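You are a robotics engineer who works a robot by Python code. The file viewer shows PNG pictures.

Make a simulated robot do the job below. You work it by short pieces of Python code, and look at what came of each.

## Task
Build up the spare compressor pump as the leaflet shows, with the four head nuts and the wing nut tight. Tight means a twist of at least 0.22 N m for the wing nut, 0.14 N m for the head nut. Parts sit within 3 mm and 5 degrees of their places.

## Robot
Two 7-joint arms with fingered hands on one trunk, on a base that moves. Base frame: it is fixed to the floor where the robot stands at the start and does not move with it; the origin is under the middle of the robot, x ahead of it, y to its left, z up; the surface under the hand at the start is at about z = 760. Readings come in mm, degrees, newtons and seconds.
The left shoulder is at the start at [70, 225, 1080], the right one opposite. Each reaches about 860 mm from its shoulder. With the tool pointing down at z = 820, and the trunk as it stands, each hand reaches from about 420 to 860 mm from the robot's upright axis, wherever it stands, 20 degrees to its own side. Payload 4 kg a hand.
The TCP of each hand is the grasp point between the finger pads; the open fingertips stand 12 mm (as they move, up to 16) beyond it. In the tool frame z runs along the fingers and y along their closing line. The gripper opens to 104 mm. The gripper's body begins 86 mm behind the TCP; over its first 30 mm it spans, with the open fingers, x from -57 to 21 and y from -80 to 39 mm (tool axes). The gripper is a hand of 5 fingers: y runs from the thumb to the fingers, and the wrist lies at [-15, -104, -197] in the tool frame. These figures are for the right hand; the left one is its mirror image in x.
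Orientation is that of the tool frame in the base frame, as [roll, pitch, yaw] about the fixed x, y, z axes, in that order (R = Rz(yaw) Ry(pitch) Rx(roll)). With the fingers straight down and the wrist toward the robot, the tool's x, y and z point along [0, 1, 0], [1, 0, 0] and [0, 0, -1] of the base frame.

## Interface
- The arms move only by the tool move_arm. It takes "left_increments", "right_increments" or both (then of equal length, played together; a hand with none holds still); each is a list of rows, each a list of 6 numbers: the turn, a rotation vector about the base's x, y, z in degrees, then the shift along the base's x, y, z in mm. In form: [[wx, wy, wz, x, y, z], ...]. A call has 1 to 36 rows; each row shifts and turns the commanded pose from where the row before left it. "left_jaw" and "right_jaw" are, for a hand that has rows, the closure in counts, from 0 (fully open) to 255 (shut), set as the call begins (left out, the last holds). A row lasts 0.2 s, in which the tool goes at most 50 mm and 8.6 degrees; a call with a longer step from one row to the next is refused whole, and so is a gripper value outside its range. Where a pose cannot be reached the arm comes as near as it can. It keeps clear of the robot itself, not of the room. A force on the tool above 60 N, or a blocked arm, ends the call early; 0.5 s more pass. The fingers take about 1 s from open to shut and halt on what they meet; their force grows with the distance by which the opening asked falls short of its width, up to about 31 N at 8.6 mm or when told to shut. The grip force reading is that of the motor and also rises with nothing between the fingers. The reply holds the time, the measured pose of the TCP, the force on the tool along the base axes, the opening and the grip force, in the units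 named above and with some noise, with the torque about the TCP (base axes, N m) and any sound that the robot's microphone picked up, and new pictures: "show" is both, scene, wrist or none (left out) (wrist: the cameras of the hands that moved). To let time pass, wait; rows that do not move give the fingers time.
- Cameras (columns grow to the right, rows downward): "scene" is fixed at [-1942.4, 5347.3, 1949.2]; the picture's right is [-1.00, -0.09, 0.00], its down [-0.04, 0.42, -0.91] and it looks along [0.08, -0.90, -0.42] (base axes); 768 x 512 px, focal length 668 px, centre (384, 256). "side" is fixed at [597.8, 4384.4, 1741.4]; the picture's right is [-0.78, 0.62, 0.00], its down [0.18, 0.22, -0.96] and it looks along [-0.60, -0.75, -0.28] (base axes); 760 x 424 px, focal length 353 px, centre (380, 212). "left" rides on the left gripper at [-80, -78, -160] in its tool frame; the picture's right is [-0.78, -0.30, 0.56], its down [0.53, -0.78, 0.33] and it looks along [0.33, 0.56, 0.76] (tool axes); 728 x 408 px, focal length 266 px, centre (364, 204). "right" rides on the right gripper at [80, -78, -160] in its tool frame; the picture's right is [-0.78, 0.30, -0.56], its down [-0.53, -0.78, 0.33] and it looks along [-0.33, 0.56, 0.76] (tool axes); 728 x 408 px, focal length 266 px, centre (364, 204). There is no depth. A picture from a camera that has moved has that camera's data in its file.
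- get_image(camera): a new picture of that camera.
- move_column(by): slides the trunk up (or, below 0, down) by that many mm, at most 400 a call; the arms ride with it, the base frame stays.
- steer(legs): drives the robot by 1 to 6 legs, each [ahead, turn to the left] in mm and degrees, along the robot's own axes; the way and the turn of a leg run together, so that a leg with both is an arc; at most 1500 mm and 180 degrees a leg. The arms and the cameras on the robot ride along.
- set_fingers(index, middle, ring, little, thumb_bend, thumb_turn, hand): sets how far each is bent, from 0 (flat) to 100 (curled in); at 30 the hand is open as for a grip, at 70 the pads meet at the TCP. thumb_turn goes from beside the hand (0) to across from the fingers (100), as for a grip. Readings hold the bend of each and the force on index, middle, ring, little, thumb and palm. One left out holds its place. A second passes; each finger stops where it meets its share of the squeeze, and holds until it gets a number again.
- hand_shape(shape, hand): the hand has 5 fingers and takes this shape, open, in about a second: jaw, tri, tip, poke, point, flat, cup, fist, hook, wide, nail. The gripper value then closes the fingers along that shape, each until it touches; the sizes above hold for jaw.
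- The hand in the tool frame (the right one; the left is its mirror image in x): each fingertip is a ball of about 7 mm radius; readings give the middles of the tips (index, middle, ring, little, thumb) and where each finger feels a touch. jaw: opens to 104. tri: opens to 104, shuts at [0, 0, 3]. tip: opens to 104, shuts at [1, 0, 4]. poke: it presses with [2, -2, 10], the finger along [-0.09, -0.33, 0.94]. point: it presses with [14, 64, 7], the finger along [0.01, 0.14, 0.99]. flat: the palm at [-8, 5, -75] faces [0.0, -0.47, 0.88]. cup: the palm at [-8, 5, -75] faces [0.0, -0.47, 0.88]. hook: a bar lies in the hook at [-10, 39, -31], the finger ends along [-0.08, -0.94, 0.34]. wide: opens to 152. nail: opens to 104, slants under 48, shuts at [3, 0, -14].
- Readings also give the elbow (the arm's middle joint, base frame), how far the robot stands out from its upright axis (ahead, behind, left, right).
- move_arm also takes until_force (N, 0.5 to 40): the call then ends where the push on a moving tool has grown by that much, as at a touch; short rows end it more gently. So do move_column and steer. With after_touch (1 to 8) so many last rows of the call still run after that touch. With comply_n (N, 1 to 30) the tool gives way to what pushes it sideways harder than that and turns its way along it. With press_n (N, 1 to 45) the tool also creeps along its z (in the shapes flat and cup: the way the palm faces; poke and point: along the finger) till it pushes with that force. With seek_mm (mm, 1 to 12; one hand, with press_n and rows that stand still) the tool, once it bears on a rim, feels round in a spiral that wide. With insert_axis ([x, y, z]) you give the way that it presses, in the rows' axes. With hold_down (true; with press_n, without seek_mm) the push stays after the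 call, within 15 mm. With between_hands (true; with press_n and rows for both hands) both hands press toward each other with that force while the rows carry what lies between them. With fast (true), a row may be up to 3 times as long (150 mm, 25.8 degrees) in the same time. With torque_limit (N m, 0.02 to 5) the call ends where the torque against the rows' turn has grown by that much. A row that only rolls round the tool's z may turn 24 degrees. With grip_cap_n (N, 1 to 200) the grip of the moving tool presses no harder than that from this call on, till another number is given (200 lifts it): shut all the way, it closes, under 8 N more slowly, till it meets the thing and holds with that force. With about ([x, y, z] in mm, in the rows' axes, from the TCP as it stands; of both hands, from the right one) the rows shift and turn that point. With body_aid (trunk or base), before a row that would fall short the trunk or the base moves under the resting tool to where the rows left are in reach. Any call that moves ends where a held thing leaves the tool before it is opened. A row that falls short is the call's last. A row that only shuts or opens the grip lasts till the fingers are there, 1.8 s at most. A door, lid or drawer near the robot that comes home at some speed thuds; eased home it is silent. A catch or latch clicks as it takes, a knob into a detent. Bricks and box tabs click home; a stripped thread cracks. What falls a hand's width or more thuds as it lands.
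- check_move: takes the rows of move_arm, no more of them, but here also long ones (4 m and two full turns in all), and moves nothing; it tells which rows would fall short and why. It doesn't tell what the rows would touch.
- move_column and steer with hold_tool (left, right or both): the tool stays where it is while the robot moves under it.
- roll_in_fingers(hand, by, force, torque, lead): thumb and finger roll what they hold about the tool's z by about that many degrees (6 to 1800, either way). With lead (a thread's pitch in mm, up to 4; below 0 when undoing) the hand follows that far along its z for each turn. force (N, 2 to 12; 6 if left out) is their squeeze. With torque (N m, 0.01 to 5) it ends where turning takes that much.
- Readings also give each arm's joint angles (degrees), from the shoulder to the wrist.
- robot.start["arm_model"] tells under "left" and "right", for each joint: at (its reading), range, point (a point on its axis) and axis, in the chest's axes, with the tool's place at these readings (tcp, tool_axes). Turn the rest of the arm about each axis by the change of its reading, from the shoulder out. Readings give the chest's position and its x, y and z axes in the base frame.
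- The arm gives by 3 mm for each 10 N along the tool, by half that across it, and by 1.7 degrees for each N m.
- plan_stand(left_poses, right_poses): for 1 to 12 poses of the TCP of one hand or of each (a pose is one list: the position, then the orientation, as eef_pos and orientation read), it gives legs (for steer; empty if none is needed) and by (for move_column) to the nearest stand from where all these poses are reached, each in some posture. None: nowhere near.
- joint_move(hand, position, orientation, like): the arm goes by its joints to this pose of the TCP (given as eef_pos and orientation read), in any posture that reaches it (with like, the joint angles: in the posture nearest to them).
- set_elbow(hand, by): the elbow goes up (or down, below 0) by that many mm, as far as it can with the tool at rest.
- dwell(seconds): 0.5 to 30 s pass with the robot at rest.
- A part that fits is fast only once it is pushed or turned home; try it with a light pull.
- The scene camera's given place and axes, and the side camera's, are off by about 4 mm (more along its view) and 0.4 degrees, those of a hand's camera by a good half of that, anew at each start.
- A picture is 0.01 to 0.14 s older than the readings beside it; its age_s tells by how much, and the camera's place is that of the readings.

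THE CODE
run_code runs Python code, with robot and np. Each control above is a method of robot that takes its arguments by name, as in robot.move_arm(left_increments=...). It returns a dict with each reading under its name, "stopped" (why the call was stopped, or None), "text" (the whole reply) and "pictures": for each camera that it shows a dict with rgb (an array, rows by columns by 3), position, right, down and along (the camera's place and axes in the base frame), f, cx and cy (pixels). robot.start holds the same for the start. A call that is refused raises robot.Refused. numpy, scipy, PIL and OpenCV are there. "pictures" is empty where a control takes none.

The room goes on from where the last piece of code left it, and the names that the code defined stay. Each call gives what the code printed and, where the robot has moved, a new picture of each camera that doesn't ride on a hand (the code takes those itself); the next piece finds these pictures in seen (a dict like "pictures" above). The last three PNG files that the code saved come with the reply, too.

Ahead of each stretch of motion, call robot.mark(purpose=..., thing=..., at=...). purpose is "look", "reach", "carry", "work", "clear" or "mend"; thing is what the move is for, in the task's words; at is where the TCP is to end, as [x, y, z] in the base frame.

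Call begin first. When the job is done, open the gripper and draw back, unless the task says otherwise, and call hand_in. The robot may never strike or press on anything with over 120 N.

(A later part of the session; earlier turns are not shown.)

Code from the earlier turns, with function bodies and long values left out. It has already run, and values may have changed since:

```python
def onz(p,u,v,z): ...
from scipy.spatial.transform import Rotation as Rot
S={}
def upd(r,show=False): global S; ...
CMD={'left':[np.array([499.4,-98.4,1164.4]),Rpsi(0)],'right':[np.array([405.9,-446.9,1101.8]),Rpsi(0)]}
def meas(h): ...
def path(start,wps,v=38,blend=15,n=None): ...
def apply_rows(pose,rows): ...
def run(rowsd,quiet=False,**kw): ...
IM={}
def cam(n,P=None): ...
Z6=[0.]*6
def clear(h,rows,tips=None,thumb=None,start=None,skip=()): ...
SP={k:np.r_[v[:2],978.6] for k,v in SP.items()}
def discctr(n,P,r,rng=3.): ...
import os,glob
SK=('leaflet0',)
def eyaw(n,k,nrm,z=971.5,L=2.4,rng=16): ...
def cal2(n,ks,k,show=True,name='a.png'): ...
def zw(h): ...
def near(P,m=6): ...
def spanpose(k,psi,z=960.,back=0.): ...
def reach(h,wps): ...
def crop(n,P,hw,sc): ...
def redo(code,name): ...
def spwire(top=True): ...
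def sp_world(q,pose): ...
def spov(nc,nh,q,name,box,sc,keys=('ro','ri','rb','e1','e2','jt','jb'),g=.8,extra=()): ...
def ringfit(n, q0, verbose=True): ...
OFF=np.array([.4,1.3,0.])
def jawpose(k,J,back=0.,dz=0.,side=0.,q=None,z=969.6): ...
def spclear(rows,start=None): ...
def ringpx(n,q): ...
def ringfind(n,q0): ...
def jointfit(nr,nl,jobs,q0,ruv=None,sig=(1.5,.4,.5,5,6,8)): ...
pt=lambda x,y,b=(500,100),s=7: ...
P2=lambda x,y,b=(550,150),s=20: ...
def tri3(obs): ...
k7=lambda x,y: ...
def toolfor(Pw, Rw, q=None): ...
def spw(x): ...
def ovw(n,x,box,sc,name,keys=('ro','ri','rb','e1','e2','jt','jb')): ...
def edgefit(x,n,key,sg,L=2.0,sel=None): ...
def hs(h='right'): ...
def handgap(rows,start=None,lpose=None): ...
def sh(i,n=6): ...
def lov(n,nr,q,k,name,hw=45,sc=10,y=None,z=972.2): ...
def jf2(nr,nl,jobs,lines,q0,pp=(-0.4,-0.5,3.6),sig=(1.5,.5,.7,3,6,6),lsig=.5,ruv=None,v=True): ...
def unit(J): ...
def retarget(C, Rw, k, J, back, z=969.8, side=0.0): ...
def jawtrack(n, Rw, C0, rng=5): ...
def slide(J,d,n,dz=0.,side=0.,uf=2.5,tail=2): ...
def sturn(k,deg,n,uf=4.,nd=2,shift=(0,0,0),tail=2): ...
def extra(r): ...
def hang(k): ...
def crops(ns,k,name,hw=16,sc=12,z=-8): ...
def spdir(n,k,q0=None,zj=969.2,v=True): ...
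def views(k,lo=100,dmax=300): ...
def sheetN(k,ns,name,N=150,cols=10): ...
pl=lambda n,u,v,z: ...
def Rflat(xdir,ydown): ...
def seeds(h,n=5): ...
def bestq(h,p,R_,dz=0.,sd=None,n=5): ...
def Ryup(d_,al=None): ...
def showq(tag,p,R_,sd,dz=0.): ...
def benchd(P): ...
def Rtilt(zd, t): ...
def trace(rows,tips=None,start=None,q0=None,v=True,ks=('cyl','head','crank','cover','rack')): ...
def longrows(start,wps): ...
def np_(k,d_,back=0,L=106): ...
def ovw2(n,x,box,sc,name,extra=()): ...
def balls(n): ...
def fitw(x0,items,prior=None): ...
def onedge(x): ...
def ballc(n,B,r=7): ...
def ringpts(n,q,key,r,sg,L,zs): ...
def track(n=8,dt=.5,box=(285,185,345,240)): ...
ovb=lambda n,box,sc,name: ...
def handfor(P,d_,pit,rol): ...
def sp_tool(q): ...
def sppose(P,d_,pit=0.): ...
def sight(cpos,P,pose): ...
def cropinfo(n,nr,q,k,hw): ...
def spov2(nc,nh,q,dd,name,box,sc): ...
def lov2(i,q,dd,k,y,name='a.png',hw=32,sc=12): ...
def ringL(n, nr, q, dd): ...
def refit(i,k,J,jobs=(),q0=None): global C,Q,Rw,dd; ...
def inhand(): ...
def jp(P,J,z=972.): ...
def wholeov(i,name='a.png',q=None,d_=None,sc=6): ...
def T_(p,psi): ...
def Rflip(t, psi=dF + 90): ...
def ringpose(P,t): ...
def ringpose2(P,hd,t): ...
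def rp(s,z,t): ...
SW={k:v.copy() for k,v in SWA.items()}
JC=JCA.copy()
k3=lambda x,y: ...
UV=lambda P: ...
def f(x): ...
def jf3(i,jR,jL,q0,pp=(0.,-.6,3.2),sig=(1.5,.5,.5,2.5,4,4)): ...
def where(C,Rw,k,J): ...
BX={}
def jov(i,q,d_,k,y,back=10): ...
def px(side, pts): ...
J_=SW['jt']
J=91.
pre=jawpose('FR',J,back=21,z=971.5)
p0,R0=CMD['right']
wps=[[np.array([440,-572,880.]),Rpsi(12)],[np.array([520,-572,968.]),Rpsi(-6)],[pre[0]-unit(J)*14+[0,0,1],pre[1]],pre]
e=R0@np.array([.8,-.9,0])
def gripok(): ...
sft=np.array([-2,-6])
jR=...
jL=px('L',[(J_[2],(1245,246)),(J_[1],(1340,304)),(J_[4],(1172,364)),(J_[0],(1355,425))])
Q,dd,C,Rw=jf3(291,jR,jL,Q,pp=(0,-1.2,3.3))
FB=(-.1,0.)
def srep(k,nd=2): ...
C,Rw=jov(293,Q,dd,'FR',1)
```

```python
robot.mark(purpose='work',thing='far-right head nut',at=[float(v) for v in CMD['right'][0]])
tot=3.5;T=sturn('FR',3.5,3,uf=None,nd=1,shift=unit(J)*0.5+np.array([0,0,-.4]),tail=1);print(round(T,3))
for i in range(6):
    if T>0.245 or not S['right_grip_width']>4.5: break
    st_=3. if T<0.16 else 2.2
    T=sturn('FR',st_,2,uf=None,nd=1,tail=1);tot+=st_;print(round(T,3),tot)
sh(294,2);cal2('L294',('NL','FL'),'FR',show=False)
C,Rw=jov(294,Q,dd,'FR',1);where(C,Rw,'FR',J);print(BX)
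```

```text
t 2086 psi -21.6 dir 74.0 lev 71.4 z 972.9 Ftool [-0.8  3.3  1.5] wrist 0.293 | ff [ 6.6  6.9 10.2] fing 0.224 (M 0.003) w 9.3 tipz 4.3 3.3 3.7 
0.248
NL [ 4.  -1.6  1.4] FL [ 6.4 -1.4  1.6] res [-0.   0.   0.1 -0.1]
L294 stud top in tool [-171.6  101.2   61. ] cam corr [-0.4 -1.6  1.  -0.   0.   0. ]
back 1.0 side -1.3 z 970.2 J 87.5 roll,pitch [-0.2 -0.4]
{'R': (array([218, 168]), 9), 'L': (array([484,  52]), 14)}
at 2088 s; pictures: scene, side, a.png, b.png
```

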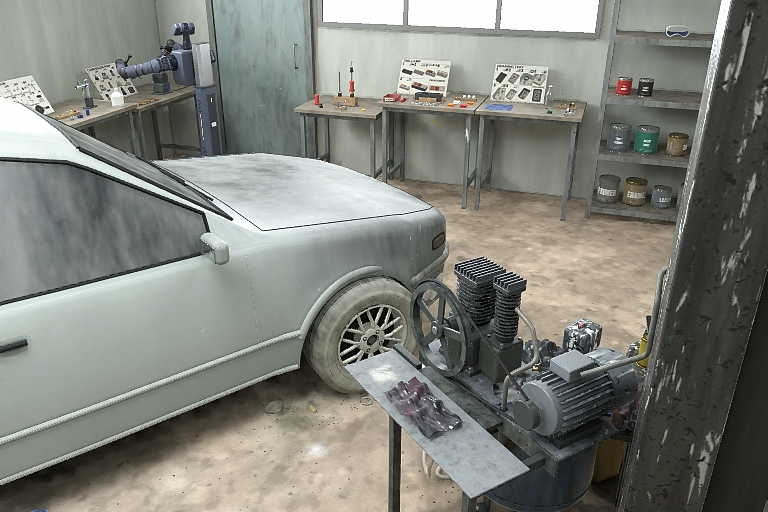

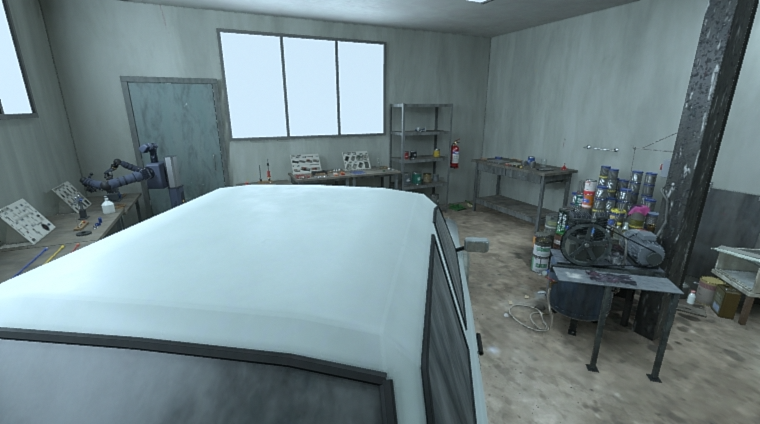

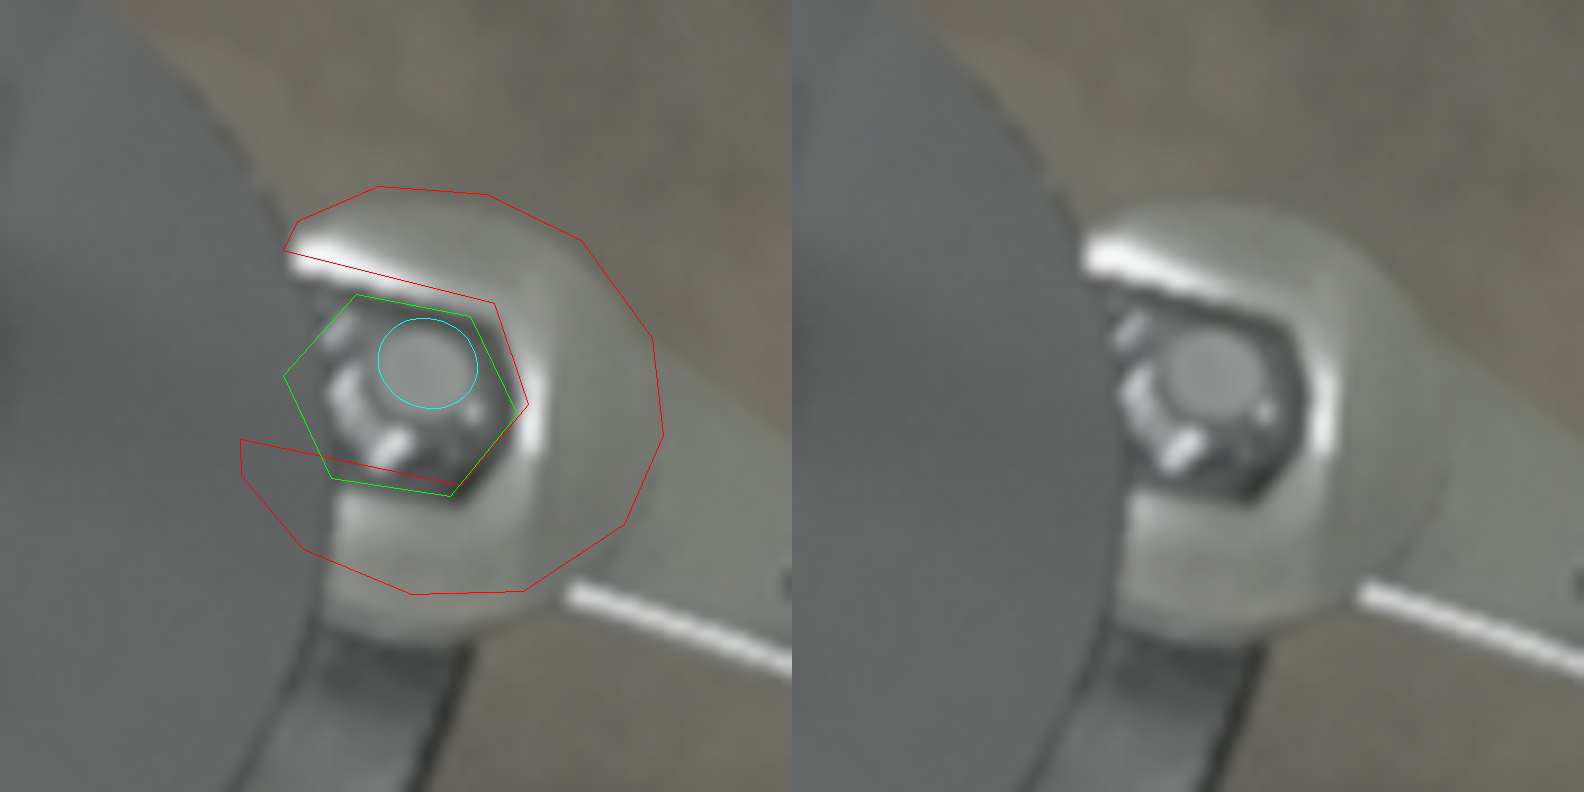

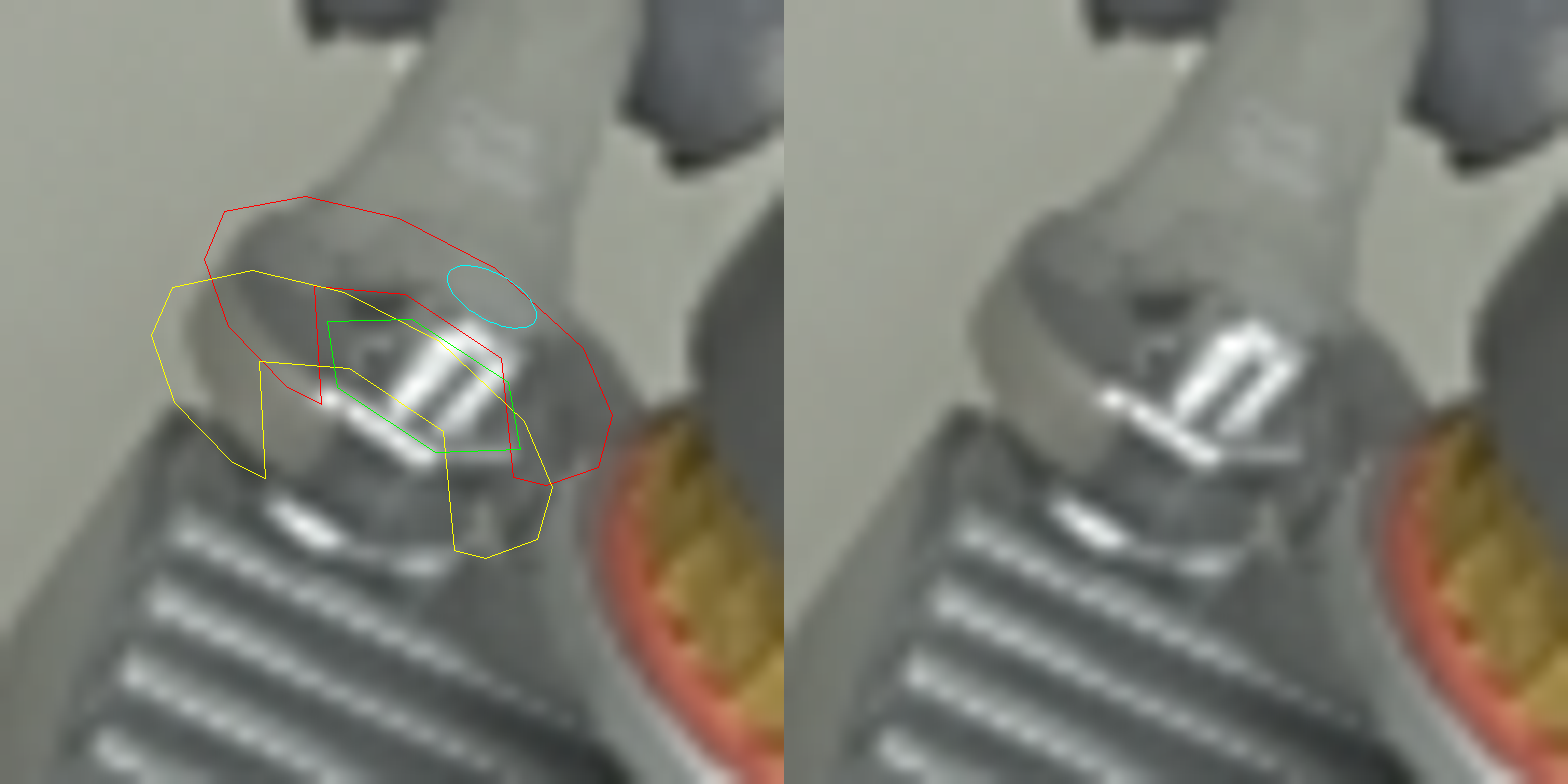

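```python
upd(robot.dwell(seconds=0.5));T=srep('FR',1);print(round(T,3))
if T<0.27:
    T=sturn('FR',1.5,2,uf=None,nd=2,tail=1);tot+=1.5;print(round(T,3),tot)
if T<0.25:
    T=sturn('FR',2.,2,uf=None,nd=2,tail=1);tot+=2;print(round(T,3),tot)
```

```text
t 2091 psi -21.6 dir 74.1 lev 71.7 z 973.0 Ftool [-1.2  3.7  0.8] wrist 0.315 | ff [ 6.5  7.3 10.4] fing 0.244 (M 0.007) w 8.2 tipz 3.7 4.0 2.9 
0.268
t 2094 psi -23.3 dir 72.6 lev 73.2 z 972.4 Ftool [-1.   3.5  0.7] wrist 0.292 | ff [6.2 7.4 9.8] fing 0.284 (M 0.011) w 7.5 tipz 3.7 4.3 2.9 
0.287 5.0
at 2094 s; pictures: scene, side
```

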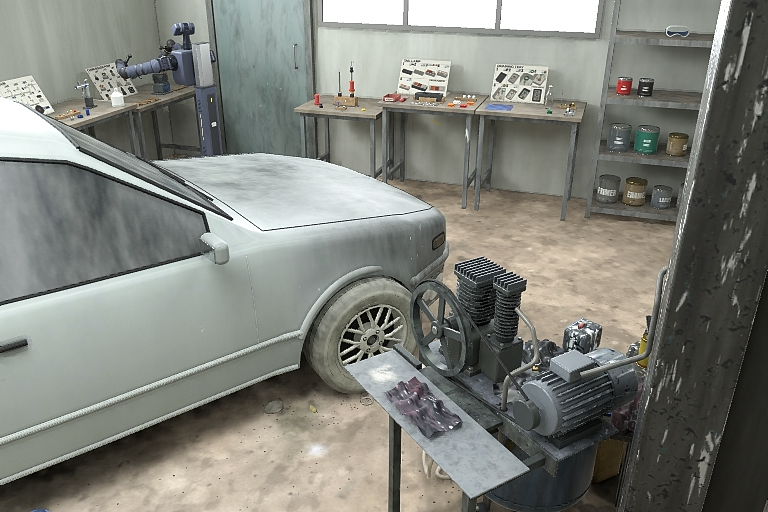

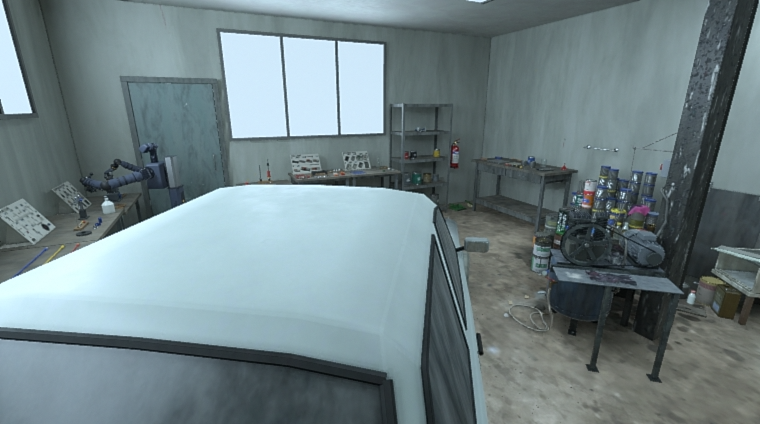

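```python
robot.mark(purpose='clear',thing='far-right head nut',at=[float(v) for v in CMD['right'][0]-unit(90)*21])
T=sturn('FR',-4.3,3,uf=None,nd=1,tail=1);print(round(T,3))
if T>0.07: T=sturn('FR',-1.,1,uf=None,nd=1,tail=1);print(round(T,3))
if T<-0.07: T=sturn('FR',1.,1,uf=None,nd=1,tail=1);print(round(T,3))
J=90.
if abs(T)<0.08:
    r=slide(J,-4,4,uf=2.,tail=1)
    if not r['stopped'] and gripok(): r=slide(J,-17,8,uf=2.,tail=1)
sh(295,2);cal2('L295',('NL','FL','FR'),'FR',show=False)
C,Rw=jov(295,Q,dd,'FR',0);where(C,Rw,'FR',J);print(BX)
print('FR',np.round(eyaw('L295','FR',61),1))
```

```text
t 2096 psi -19.1 dir 77.0 lev 72.6 z 973.3 Ftool [-2.4  0.4  0.5] wrist 0.021 | ff [ 5.8  5.4 11. ] fing 0.007 (M -0.004) w 7.1 tipz 4.0 2.7 3.1 
0.012
None
2098.0 w 7.3 ff [5.7, 5.4, 0.0, 0.1, 11.2, 0.1] tips [[9.3, 8.2, 4.0], [-8.9, 10.7, 3.2], [0.2, -13.9, 3.1]] touch [[8.7, 3.7, 3.1], [-9.3, 5.3, 2.9], [-0.6, -9.0, 2.8]] F [0.0, -0.5, 0.0] T [-0.03, 0.0, 0.01] 
None
2100.2 w 8.1 ff [6.2, 5.1, 0.1, 0.0, 11.2, 0.0] tips [[9.3, 8.2, 4.0], [-8.9, 10.7, 3.2], [-1.3, -14.1, 3.0]] touch [[8.1, 4.3, 3.3], [-8.8, 5.3, 2.8], [0.2, -8.9, 3.5]] F [-0.1, 0.6, -0.5] T [0.0, -0.03, -0.01] 
NL [ 3.6 -2.4  1.2] FL [ 6.2 -2.4  1.2] FR [ 5.1  0.2 -1.6] res [ 0.2 -0.2  0.4 -0.2 -1.8  2.4]
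L295 stud top in tool [-171.4  101.5   60.9] cam corr [-1.2 -1.5  1.   0.1  0.   0. ]
back 22.4 side -1.7 z 970.6 J 90.0 roll,pitch [ 0.  -0.2]
{'R': (array([199, 164]), 9), 'L': (array([482,  45]), 14)}
FR [60.3  6.4  0. ]
at 2102 s; pictures: scene, side, a.png, b.png
```

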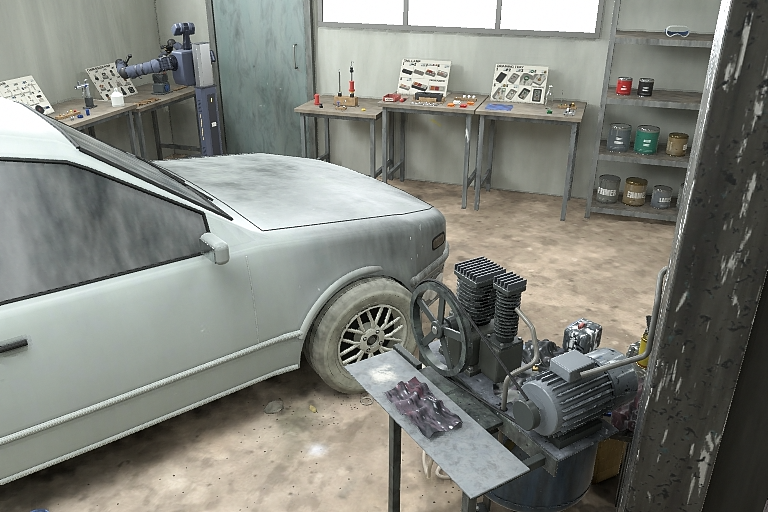

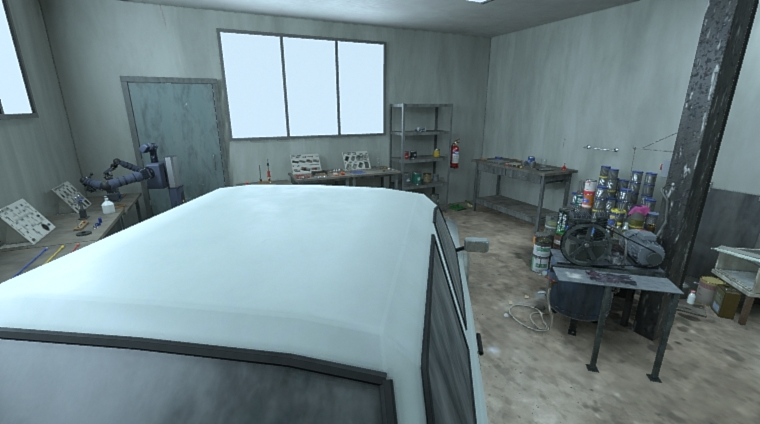

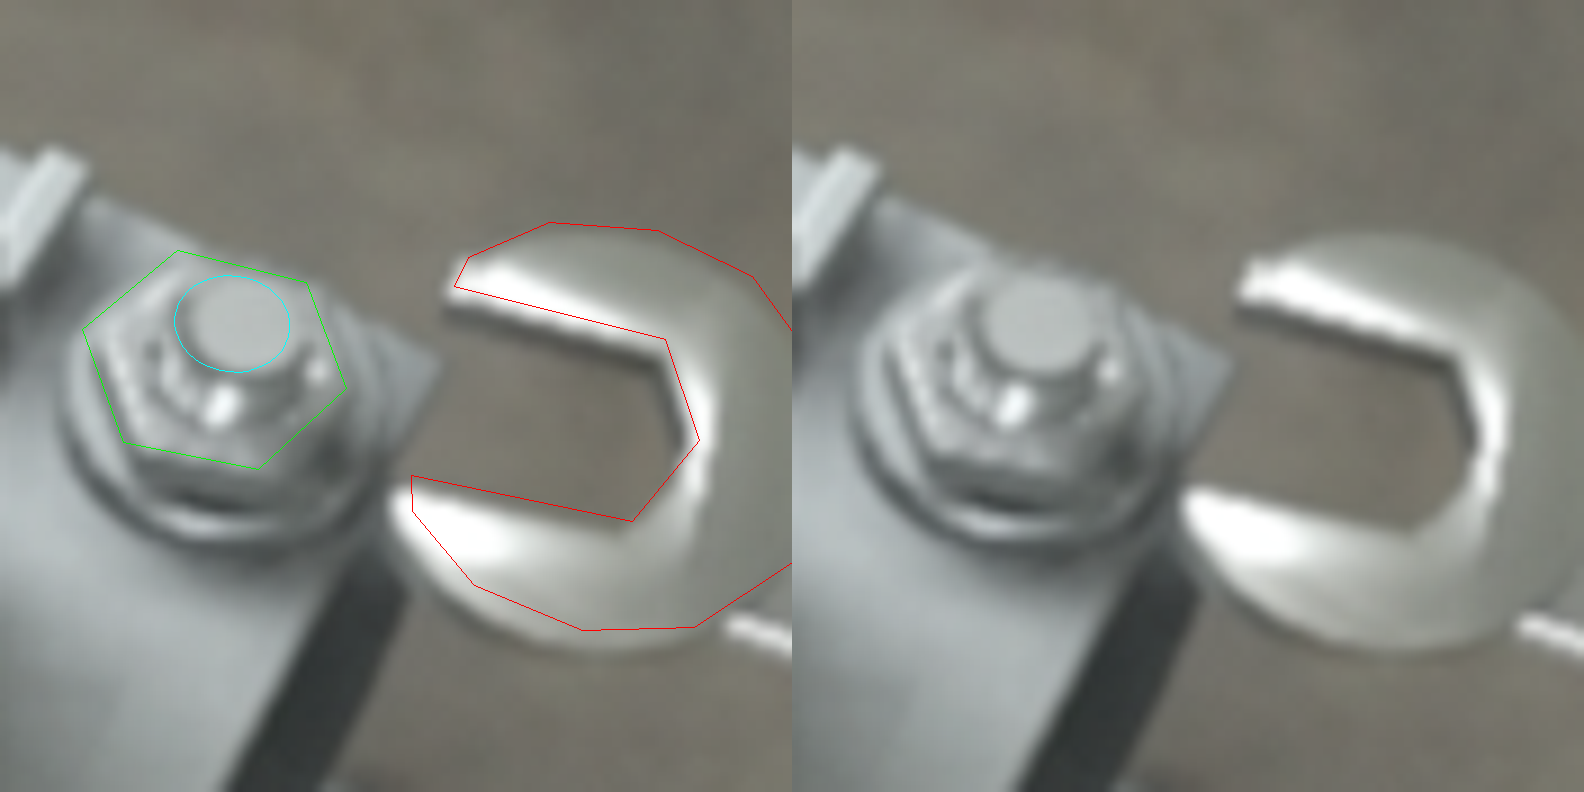

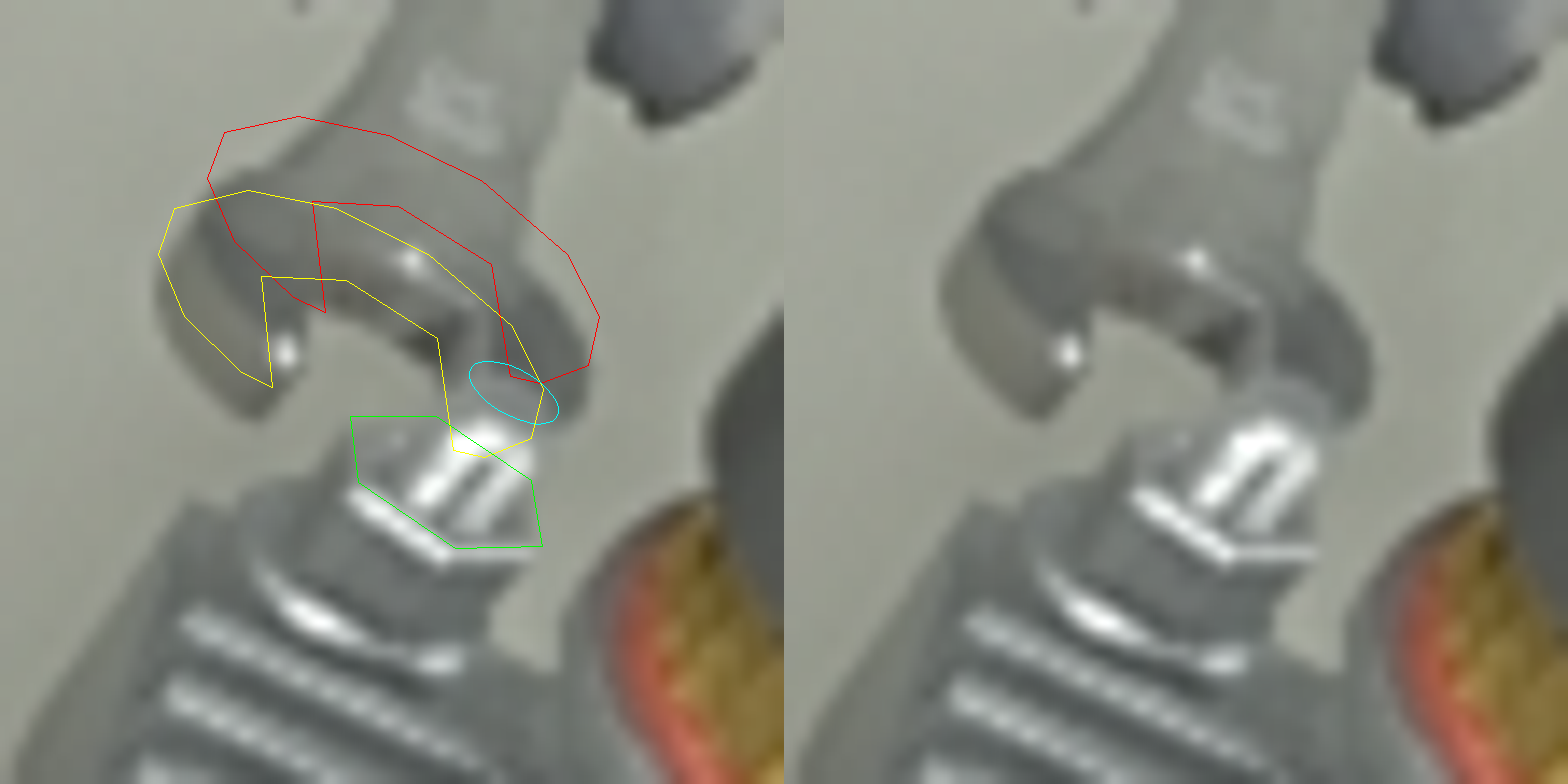

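```python
cal2('L295',('NL','FL'),'FR',show=False)
jR=px('R',[(J_[0],(1189,490)),(J_[1],(1412,535)),(J_[2],(1482,450)),(J_[3],(1450,350)),(J_[4],(1240,300))])
jL=px('L',[(J_[2],(1168,248)),(J_[1],(1262,305)),(J_[4],(1087,354))])
def calR(n,k):
    c=cam(n);uv,b=discctr(n,SP[k],3.1,3.);P=onz(c,uv[0],uv[1],SP[k][2]);IM[n]['d']=IM[n]['d']+np.r_[(SP[k]-P)[:2],0,0,0,0];print('calR',np.round(b,1),np.round(IM[n]['d'][:3],1))
calR('R295','FR')
Q,dd,C,Rw=jf3(295,jR,jL,Q,pp=(-1,-1.9,3.3));where(C,Rw,'FR',90)
J=126.
tgt=retarget(C,Rw,'NR',J,19,z=970.8);print(np.round(tgt[0],1),np.round(Rot.from_matrix(tgt[1]).as_euler('xyz',degrees=True),1))
p0,R0=CMD['right'];mid=retarget(C,Rw,'NR',108,19,z=973)
wps=[[p0-unit(90)*9+[0,0,3],R0],[(p0+tgt[0])/2+[0,-16,3],mid[1]],[tgt[0]-unit(J)*9+[0,0,1],tgt[1]],tgt]
rows=path(CMD['right'],wps,v=24,blend=8);print(len(rows));clear('right',rows,skip=SK);spclear(rows)
pose=CMD['right']
for r_ in rows:
    pose=apply_rows(pose,[np.array(r_)]);o,Rw_=sp_world(Q,pose);P=SW['jb']@Rw_.T+o
    print(np.round(pose[0]),'jaw',np.round(o+Rw_@JC),'dFR %.0f dNR %.0f'%(np.linalg.norm(P[:,:2]-SP['FR'][:2],axis=1).min(),np.linalg.norm(P[:,:2]-SP['NR'][:2],axis=1).min()),'vmax %.0f'%((P@unit(76.4)).max()-SP['NR']@unit(76.4)))
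```

```text
NL [ 3.6 -2.4  1.2] FL [ 6.2 -2.4  1.2] res [-0.1 -0.1  0.2  0. ]
L295 stud top in tool [-171.2  101.6   61.2] cam corr [-1.  -1.6  1.1 -0.   0.  -0. ]
calR [11.7  2.  -0.2] [-0.7 -0.3  0. ]
q [-1.  -2.2  3.3 -1.2 -1.9 -3.   0.4 -0.3  0.2] res [ 1.1 -0.3  0.5 -0.6  0.1  0.1 -0.4 -0.1 -0.6 -0.   0.2  0.  -0.3  0.6  0.9  0.8]
back 21.4 side -1.2 z 968.7 J 90.0 roll,pitch [-1.3  1.2]
[ 541.7 -516.9  975. ] [-178.5   -2.   107.3]
11
right {'studs': (41, 10, [9, 27, -16]), 'cyl': (49, 10, [9, 8, 4]), 'head': (38, 10, [9, 17, -6]), 'filter': (57, 10, [9, 45, -36]), 'disc': (57, 10, [9, 27, -16]), 'cover': (55, 10, [9, 45, -36])}
spanner {'studs': (6, 10), 'cyl': (38, 0), 'head': (3, 0), 'filter': (15, 10), 'cstud': (35, 10), 'disc': (11, 10), 'cover': (24, 10)}
[ 551. -547.  977.] jaw [ 566. -478.  972.] dFR 18 dNR 62 vmax -17
[ 551. -548.  977.] jaw [ 562. -479.  973.] dFR 18 dNR 59 vmax -18
[ 549. -547.  977.] jaw [ 556. -477.  973.] dFR 17 dNR 53 vmax -17
[ 548. -546.  978.] jaw [ 550. -476.  974.] dFR 19 dNR 48 vmax -17
[ 547. -545.  978.] jaw [ 544. -475.  974.] dFR 21 dNR 43 vmax -17
[ 547. -542.  977.] jaw [ 538. -472.  974.] dFR 24 dNR 38 vmax -16
[ 547. -538.  977.] jaw [ 533. -468.  974.] dFR 26 dNR 33 vmax -13
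[ 547. -533.  977.] jaw [ 529. -465.  974.] dFR 28 dNR 28 vmax -11
[ 547. -529.  976.] jaw [ 524. -462.  973.] dFR 32 dNR 24 vmax -9
[ 546. -523.  976.] jaw [ 519. -458.  973.] dFR 35 dNR 18 vmax -6
[ 542. -517.  975.] jaw [ 514. -452.  972.] dFR 39 dNR 10 vmax -1
at 2102 s; pictures: none, as the robot has not moved
```

```python
robot.mark(purpose='reach',thing='near-right head nut with the spanner',at=[float(v) for v in tgt[0]+unit(J)*18])
run({'right':rows+[Z6]});hs()
sh(296,2);cal2('L296',('NL','FL'),'FR',show=False);calR('R296','NR')
C,Rw=jov(296,Q,dd*0,'NR',36);where(C,Rw,'NR',J);print(BX)
wholeov(296,'b.png',sc=8)
```

```text
right t 2105.1 pos [543.2, -515.4, 974.0] cmd [ 541.7 -516.9  975. ] rpy [-178.8, -1.8, 106.8] F [0.3, 0.1, -1.2] T [0.01, 0.0, 0.0] 
  w 8.1 gf 12.5 [6.5, 5.1, 0.1, 0.0, 11.5, 0.0] q [70.8, 35.0, -42.4, 82.0, 75.4, -87.0, -10.4] el [185.6, -563.7, 1015.4] chest z 1092.8
2105.1 w 8.1 ff [6.5, 5.1, 0.1, 0.0, 11.5, 0.0] tips [[9.1, 9.7, 3.2], [-9.3, 10.3, 3.5], [-1.3, -14.1, 3.0]] touch [[7.9, 4.5, 3.5], [-8.6, 5.2, 3.7], [0.9, -7.9, 2.2]] F [0.3, 0.1, -1.2] T [0.01, 0.0, 0.0] 
NL [ 3.5 -1.   0.4] FL [ 6.1 -1.4  0.2] res [-0.1 -0.1  0.3  0.1]
L296 stud top in tool [-171.1  101.6   61.2] cam corr [-0.8 -1.4  0.2 -0.  -0.   0. ]
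calR [10.5 -0.6  0.4] [ 0.1 -1.2  0. ]
back 19.9 side 0.4 z 970.3 J 126.0 roll,pitch [-0.1 -0. ]
{'R': (array([201, 164]), 9), 'L': (array([543,  78]), 14)}
[467   0] [609 134]
at 2107 s; pictures: scene, side, a.png, b.png
```

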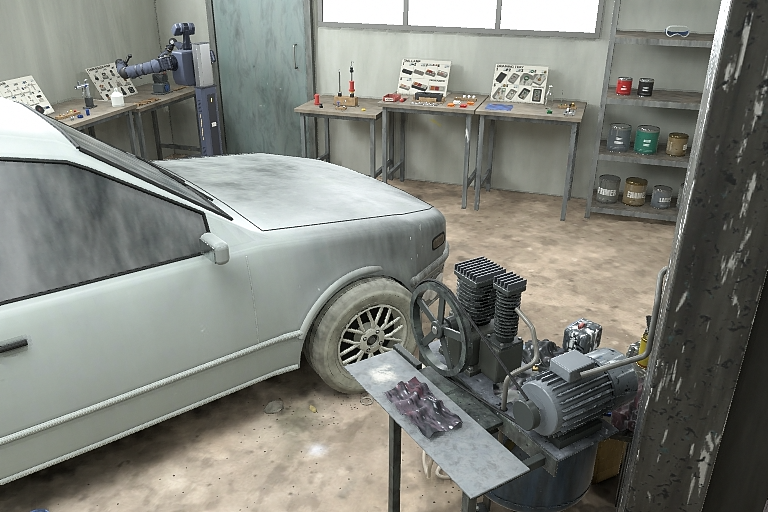

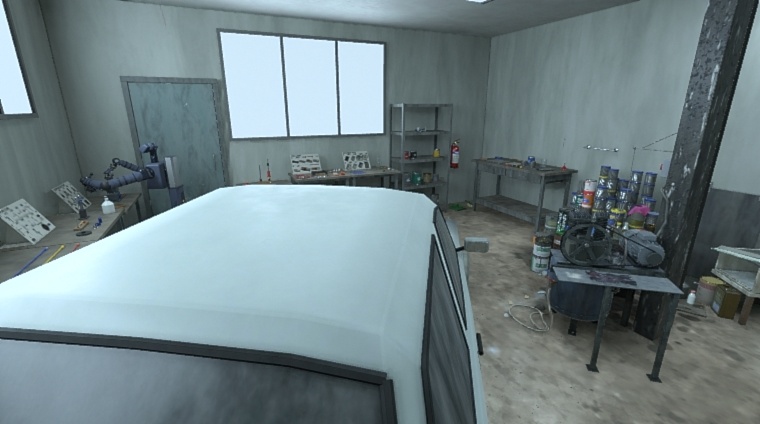

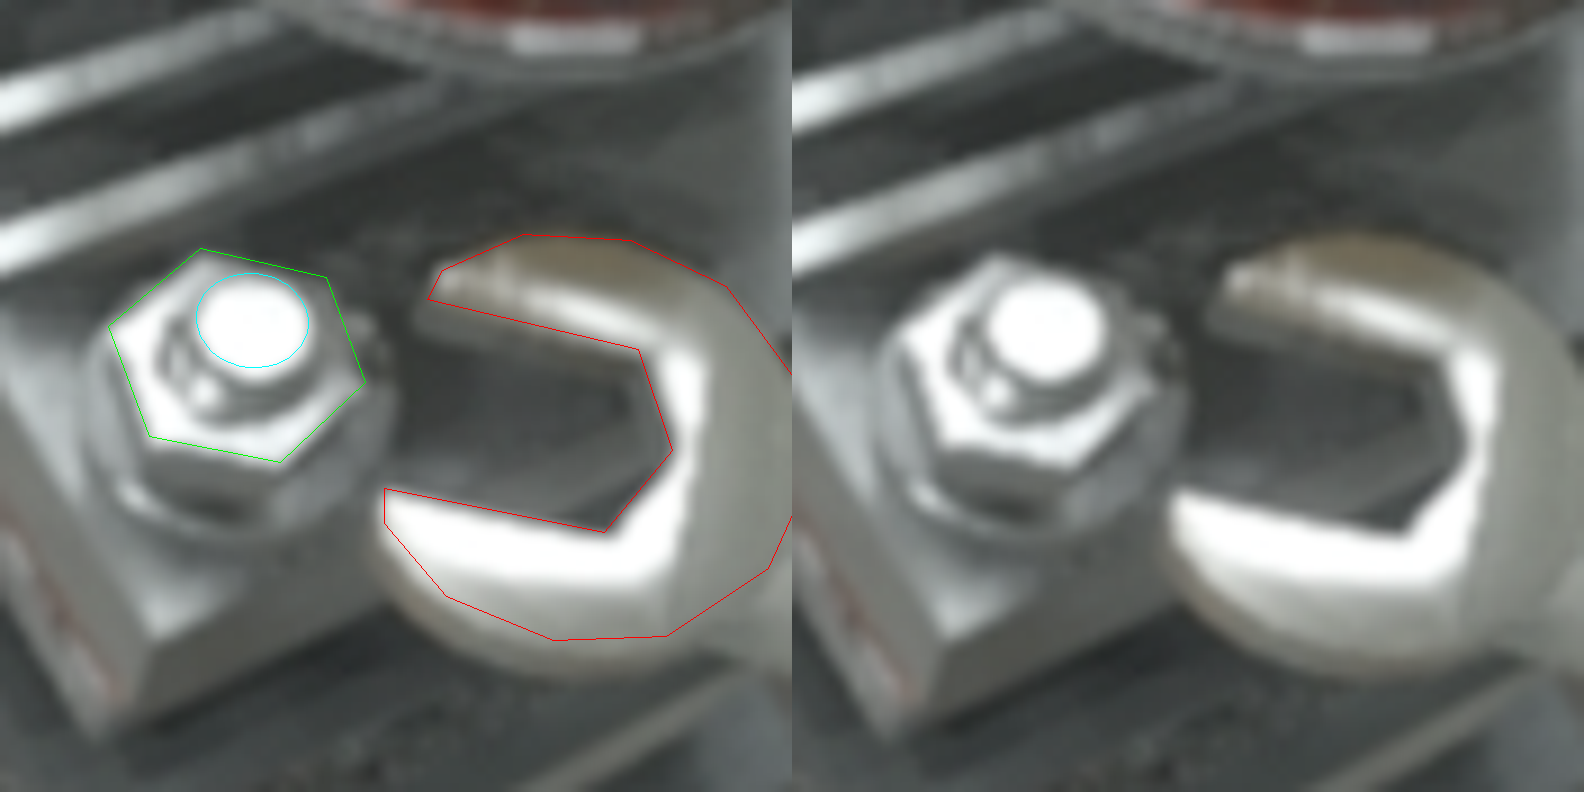

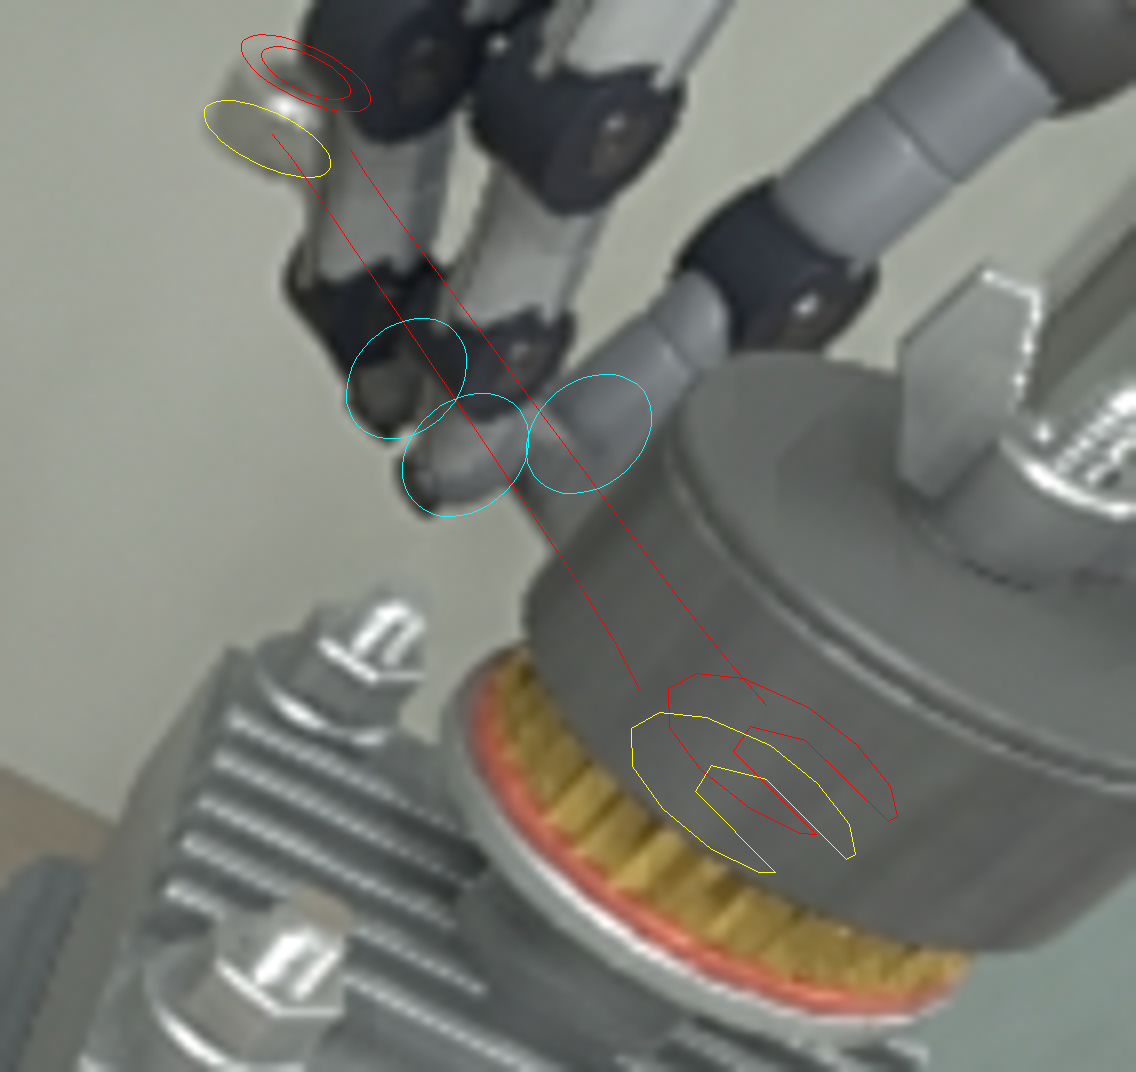

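```python
r=slide(J,18.8,14,dz=.1,side=-.2,tail=1)
sh(297,1);calR('R297','NR')
C,Rw=jov(297,Q,dd*0,'NR',36);where(C,Rw,'NR',J);os.remove('b.png')
```

```text
None
2112.0 w 8.0 ff [6.7, 5.0, 0.1, 0.0, 11.3, 0.0] tips [[9.1, 9.7, 3.2], [-9.3, 10.3, 3.5], [-1.7, -12.9, 3.1]] touch [[9.0, 5.7, 4.0], [-8.7, 5.5, 4.4], [-0.8, -7.7, 3.3]] F [0.7, -1.2, -0.8] T [0.03, -0.02, -0.02] 
calR [11.7  0.4  0.4] [-0.3 -0.9  0. ]
back 0.4 side 0.8 z 971.2 J 126.0 roll,pitch [-0.1  0. ]
at 2113 s; pictures: scene, side, a.png
```

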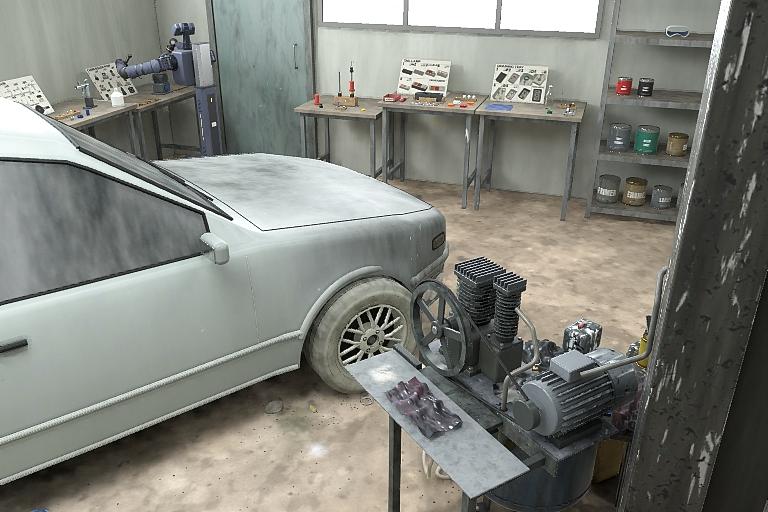

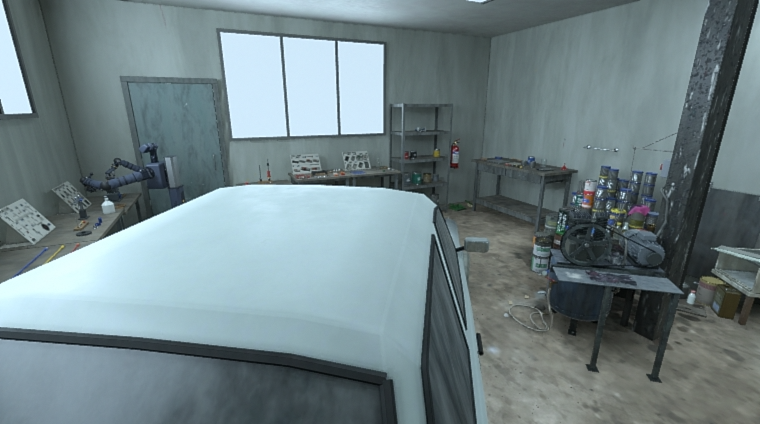

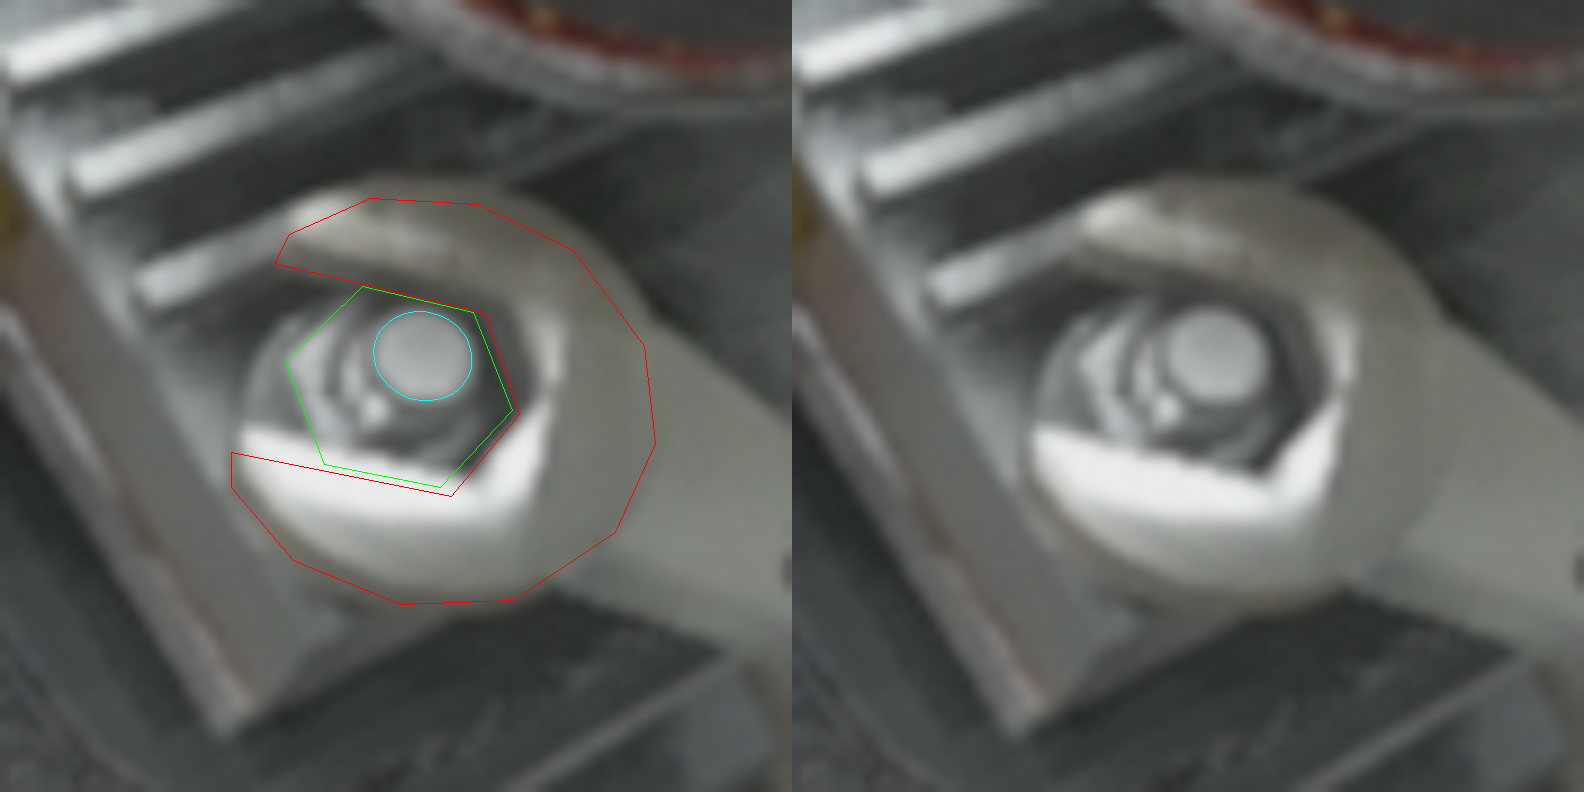

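```python
FB=(-.2,1.5)
robot.mark(purpose='work',thing='near-right head nut',at=[float(v) for v in CMD['right'][0]])
run({'right':[[0,0,0,*map(float,unit(J)*.25+[0,0,-.7])]]*2},quiet=True)
tot=3.;T=sturn('NR',3.,3,uf=None,nd=1,tail=1);print(round(T,3))
for i in range(6):
    if T>0.25 or not S['right_grip_width']>4.5: break
    st_=2.8 if T<0.16 else 2.
    T=sturn('NR',st_,2,uf=None,nd=1,tail=1);tot+=st_;print(round(T,3),tot)
sh(298,1);calR('R298','NR')
C,Rw=jov(298,Q,dd*0,'NR',36);where(C,Rw,'NR',J);os.remove('b.png')
```

```text
t 2116 psi 14.1 dir 109.6 lev 71.5 z 971.3 Ftool [-1.8  1.8  0.5] wrist 0.117 | ff [ 6.2  6.  10.1] fing 0.151 (M 0.011) w 8.0 tipz 3.2 3.8 3.1 
0.139
t 2118 psi 11.5 dir 107.2 lev 71.5 z 972.2 Ftool [-1.8  5.7  1.1] wrist 0.391 | ff [7.  7.2 8.7] fing 0.398 (M 0.016) w 8.3 tipz 3.9 4.9 3.3 
0.396 5.8
calR [12.9  0.4  0.8] [-0.1 -0.7  0. ]
back 0.6 side -0.9 z 969.7 J 120.6 roll,pitch [-0.3 -0.1]
at 2118 s; pictures: scene, side, a.png
```

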